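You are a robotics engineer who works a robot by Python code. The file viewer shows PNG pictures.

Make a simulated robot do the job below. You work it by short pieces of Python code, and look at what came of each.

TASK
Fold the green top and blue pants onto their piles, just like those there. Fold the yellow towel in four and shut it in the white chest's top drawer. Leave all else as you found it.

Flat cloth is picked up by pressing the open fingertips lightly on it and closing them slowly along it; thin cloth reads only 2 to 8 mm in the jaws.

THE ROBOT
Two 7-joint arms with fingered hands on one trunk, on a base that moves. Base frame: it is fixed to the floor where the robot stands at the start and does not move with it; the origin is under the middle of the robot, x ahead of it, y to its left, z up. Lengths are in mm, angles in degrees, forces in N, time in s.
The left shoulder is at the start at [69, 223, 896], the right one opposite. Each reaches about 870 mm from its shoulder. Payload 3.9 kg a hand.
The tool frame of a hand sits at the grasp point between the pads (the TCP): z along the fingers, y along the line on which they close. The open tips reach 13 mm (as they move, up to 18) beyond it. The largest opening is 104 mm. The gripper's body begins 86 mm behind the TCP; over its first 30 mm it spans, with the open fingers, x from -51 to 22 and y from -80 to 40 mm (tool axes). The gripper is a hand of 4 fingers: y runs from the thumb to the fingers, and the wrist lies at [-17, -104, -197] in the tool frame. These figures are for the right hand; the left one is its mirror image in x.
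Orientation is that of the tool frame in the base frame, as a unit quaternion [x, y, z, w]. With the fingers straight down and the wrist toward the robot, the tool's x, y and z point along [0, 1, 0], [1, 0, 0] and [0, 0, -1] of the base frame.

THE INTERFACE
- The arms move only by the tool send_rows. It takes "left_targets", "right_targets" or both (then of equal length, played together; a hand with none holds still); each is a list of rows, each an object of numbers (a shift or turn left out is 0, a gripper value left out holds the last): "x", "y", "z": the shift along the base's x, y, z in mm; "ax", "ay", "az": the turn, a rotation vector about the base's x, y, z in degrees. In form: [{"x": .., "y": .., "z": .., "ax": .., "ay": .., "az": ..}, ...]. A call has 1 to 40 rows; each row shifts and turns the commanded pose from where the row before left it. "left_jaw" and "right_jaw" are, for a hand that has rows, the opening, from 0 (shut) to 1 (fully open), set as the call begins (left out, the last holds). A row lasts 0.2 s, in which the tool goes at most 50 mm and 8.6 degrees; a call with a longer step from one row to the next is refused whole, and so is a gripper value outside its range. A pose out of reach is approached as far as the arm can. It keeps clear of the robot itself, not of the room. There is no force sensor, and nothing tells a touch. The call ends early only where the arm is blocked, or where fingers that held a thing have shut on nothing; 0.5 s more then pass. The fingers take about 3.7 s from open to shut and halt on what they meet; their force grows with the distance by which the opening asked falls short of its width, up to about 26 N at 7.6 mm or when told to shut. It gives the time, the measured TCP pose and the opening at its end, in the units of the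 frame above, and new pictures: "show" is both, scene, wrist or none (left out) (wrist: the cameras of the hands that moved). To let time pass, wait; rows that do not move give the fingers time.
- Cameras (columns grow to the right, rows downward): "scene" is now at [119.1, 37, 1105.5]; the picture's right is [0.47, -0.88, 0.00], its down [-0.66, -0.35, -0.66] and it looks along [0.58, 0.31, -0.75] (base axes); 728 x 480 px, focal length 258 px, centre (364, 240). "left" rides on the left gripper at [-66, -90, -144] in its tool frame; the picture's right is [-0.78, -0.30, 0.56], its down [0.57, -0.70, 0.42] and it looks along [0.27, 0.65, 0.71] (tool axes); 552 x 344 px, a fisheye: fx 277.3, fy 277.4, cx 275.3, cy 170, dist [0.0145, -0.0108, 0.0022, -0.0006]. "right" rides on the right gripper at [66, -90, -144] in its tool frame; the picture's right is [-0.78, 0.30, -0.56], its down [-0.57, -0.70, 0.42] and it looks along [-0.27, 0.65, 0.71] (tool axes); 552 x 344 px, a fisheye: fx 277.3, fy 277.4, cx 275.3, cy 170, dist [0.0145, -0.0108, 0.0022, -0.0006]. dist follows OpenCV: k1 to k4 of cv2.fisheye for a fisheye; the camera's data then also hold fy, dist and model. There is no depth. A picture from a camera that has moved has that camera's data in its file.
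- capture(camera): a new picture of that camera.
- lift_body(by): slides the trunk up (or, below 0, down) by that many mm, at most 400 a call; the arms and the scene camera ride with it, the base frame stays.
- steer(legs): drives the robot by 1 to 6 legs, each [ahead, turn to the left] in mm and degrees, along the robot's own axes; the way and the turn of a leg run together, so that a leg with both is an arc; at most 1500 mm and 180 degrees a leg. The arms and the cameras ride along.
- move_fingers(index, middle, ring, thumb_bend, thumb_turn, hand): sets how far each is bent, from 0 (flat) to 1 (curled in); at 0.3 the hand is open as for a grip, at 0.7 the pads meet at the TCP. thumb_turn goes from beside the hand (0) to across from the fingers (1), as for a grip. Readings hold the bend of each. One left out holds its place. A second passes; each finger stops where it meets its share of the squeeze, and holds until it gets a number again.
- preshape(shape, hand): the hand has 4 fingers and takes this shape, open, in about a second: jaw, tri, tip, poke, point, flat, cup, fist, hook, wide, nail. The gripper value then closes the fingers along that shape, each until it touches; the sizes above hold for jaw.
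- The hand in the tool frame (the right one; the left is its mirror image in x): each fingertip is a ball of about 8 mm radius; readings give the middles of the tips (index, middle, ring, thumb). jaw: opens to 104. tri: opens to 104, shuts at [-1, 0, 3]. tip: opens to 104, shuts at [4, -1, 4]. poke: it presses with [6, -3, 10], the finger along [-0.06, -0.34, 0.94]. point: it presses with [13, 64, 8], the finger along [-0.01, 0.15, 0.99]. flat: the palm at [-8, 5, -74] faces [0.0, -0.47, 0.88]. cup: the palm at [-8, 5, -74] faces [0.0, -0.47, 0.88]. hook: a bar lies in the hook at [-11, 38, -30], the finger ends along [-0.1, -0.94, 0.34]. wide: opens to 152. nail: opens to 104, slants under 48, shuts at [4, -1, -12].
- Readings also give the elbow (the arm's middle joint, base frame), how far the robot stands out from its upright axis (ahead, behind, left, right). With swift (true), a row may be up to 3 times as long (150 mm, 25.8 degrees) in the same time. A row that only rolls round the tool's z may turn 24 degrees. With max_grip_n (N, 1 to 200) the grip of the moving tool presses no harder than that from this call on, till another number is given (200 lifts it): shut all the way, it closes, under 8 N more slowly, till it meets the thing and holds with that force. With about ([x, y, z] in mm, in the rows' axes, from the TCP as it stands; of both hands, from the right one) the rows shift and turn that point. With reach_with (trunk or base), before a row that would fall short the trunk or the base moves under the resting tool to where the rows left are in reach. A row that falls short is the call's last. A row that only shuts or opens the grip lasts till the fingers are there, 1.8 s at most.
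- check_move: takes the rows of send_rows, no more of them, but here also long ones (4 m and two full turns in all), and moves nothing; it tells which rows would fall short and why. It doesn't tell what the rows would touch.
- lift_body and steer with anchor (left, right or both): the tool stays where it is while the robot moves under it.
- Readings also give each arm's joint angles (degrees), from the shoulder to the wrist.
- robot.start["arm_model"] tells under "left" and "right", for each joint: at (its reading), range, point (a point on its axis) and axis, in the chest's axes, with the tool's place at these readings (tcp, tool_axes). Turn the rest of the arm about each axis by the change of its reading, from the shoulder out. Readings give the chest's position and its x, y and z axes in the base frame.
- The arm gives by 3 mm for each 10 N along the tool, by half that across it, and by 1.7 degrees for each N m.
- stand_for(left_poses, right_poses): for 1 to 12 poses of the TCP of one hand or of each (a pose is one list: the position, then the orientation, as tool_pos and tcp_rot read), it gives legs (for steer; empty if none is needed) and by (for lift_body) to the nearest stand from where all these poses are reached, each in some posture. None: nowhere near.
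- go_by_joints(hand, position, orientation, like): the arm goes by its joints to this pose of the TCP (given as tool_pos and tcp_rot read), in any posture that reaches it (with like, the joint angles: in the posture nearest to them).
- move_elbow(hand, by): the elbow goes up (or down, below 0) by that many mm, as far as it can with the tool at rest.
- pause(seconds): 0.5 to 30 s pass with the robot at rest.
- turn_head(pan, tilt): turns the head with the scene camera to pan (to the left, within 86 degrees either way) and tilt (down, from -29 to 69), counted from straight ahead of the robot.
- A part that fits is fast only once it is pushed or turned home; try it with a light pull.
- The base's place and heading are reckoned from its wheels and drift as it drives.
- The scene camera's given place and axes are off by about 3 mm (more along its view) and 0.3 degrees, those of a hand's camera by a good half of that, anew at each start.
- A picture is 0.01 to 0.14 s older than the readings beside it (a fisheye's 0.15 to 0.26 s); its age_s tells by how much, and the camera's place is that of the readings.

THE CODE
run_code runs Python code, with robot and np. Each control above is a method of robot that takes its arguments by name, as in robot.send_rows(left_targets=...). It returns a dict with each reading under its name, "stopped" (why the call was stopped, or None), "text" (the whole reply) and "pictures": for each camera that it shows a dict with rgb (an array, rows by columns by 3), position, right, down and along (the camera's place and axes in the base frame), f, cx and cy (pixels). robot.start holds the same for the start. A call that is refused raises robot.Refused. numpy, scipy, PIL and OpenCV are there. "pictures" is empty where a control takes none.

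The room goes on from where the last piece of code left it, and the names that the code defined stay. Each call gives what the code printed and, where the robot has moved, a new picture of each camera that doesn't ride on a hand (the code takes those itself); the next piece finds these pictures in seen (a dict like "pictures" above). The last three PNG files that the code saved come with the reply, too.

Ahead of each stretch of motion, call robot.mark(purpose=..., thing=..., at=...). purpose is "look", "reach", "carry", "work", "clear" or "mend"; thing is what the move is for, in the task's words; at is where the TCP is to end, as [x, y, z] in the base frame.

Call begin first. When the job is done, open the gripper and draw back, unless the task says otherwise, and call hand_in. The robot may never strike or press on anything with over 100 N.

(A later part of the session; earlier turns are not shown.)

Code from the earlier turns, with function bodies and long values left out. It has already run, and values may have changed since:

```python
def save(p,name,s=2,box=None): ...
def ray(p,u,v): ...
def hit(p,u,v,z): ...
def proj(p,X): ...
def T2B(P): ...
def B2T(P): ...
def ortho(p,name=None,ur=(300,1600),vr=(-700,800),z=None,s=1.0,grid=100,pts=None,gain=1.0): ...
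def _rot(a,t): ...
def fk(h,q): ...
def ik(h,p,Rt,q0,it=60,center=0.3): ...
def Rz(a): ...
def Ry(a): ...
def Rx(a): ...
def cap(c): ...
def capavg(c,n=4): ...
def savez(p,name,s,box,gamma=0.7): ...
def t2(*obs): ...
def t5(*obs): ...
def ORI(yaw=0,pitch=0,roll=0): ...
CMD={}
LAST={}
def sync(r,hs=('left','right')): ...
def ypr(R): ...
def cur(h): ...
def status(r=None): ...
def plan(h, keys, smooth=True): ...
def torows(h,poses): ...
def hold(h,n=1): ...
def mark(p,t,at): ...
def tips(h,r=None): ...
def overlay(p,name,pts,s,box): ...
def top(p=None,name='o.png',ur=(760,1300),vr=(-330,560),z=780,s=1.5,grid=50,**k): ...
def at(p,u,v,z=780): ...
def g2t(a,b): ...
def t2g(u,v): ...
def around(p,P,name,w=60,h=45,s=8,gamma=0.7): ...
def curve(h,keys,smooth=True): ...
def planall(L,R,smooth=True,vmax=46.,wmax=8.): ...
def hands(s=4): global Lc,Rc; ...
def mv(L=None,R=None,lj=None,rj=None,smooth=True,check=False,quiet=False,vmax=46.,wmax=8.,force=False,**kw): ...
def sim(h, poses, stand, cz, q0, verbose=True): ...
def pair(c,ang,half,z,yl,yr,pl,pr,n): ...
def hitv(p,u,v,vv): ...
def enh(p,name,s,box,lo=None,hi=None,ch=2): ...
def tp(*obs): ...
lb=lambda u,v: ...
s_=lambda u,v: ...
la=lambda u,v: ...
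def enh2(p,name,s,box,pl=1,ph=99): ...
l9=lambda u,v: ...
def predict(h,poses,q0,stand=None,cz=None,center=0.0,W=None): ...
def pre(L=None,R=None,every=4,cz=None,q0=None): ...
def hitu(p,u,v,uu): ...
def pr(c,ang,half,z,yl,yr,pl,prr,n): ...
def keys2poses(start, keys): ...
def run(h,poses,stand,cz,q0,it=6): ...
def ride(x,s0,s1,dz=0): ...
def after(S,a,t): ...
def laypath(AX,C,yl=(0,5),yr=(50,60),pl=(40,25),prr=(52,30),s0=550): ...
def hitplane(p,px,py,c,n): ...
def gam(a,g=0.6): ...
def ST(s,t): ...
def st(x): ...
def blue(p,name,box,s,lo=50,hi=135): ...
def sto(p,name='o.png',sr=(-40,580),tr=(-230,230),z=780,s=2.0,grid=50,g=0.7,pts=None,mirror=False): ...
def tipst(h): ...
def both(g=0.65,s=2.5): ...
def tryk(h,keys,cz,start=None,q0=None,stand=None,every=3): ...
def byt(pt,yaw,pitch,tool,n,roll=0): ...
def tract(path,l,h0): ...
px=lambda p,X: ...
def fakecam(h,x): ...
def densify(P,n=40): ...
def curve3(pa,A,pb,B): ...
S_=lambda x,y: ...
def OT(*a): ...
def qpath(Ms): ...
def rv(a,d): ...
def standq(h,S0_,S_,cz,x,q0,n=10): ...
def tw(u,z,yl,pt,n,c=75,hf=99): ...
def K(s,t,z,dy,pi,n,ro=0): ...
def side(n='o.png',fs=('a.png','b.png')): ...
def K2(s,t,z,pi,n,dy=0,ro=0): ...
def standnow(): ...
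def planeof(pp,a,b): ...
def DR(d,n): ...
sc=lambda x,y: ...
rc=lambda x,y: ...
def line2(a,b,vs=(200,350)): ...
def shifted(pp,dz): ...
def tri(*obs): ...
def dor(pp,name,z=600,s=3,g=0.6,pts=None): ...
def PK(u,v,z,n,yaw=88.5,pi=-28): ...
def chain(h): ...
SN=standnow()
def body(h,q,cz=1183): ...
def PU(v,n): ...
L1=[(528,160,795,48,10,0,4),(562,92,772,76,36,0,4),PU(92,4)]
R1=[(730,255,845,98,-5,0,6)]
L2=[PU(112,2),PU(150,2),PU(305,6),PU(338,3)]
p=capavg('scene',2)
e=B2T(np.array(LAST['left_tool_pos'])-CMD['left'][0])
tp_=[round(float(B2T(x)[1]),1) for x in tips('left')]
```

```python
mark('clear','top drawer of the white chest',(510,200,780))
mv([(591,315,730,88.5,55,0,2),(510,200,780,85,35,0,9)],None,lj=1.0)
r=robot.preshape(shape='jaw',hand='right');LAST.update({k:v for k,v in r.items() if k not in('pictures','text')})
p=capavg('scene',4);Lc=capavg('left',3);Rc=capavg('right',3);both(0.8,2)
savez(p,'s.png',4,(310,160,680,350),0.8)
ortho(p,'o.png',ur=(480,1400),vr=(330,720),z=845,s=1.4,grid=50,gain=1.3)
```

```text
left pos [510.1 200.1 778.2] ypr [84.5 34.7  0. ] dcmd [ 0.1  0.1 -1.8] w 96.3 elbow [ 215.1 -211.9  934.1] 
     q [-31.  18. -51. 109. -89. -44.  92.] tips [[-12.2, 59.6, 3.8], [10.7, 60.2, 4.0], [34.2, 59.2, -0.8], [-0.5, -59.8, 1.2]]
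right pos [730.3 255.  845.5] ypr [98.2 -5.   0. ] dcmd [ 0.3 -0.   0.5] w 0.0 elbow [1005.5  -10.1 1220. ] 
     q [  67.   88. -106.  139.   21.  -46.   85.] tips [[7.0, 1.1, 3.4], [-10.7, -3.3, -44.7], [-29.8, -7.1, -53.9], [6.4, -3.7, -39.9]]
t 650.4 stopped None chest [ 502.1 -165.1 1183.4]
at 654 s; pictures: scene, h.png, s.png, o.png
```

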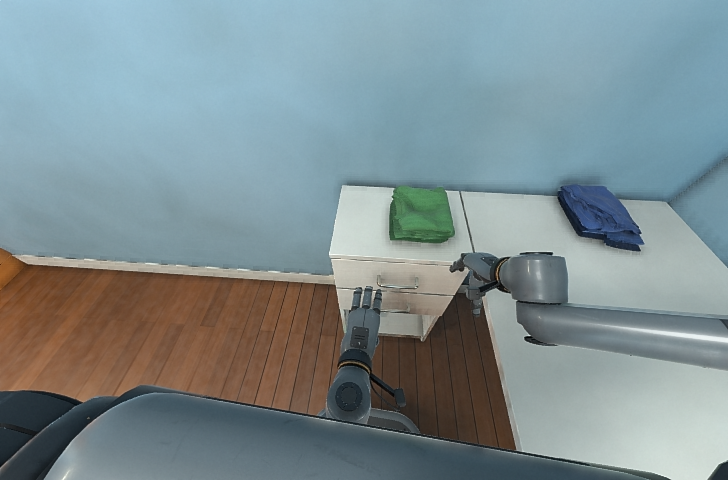

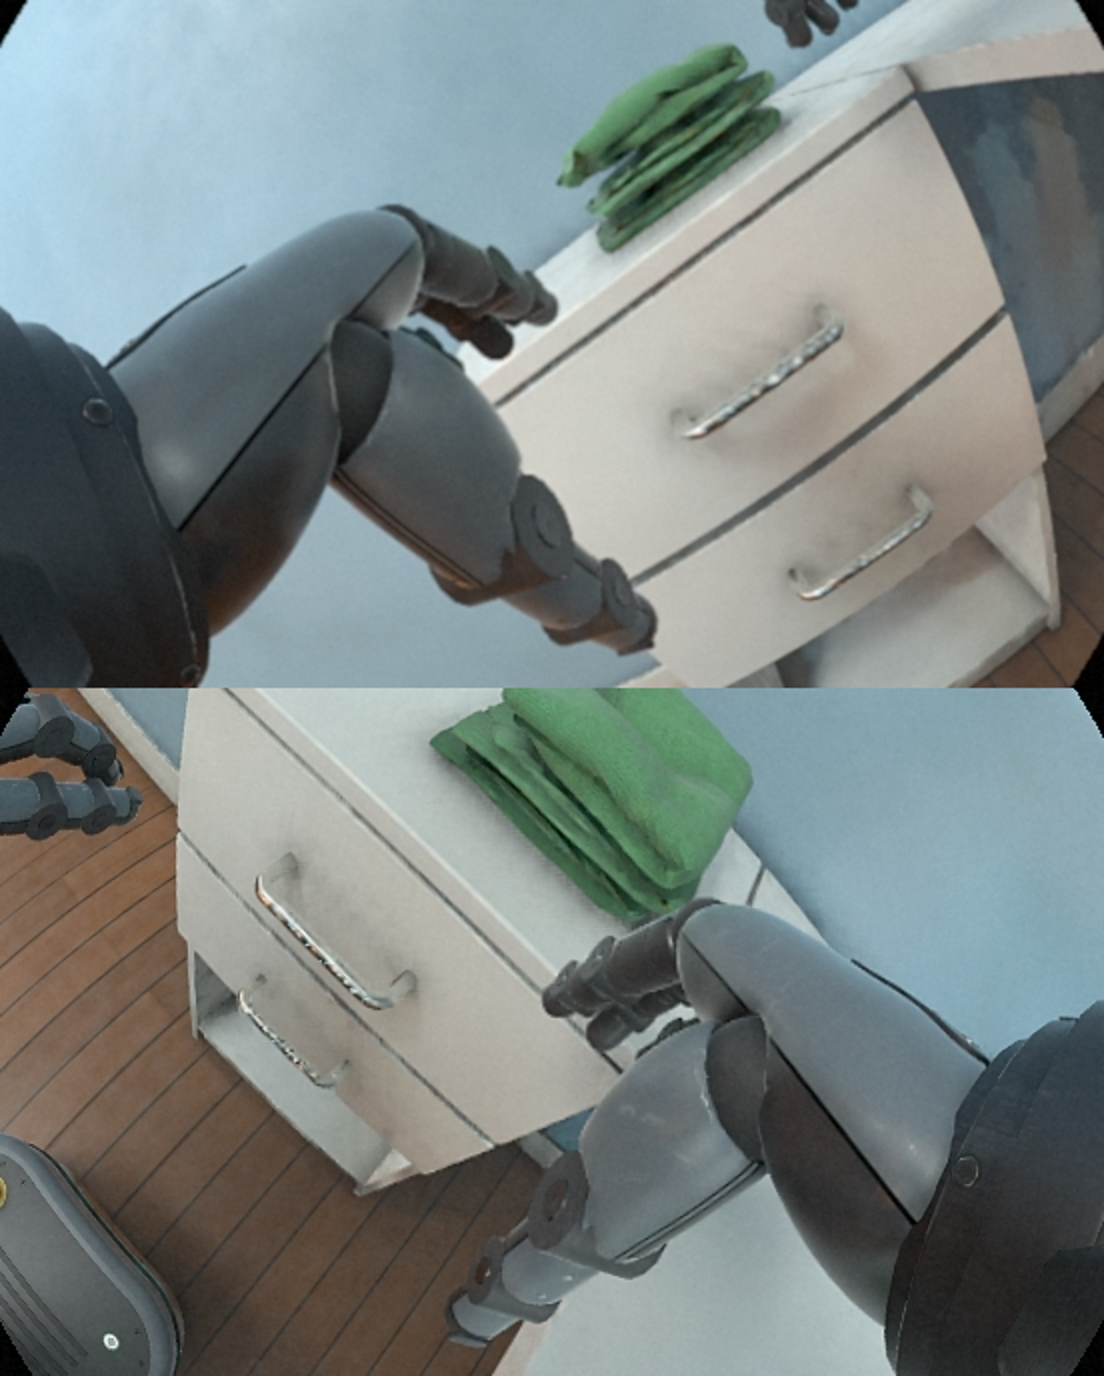

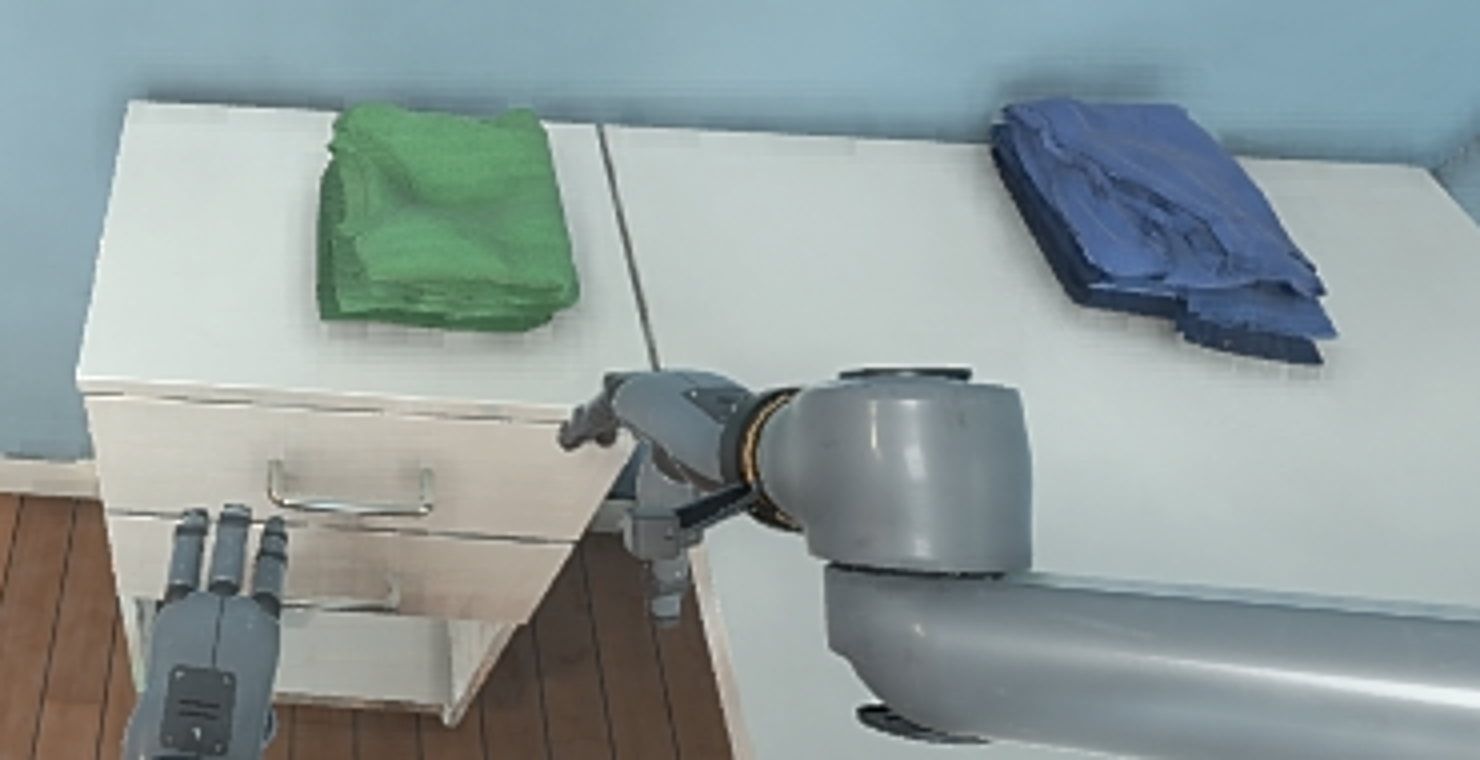

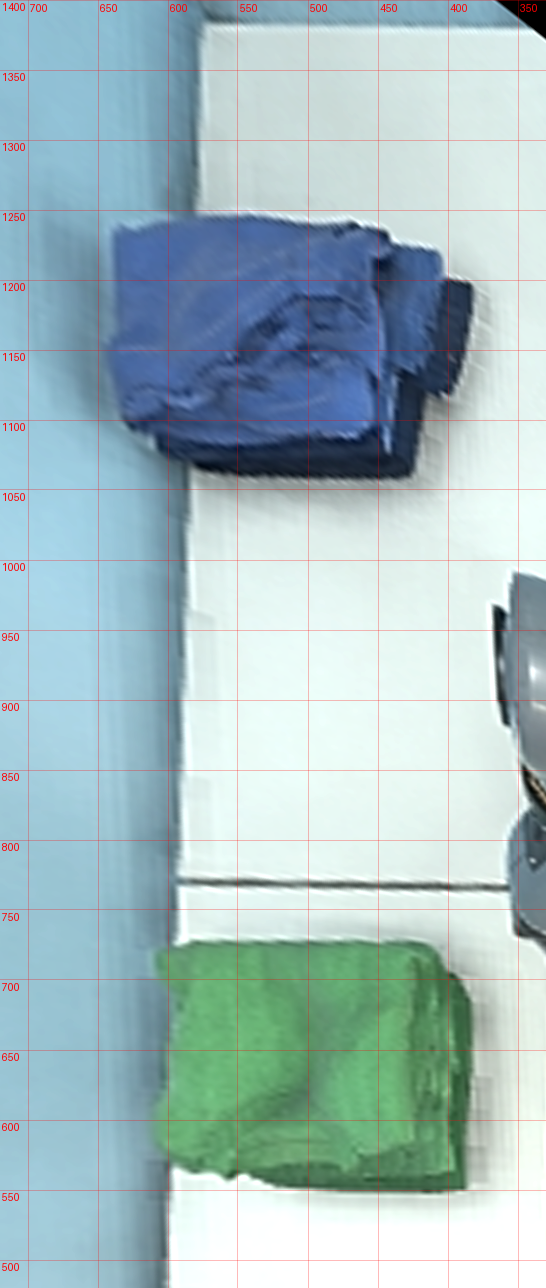

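Request:
hand_in()

```text
Handed in.
```

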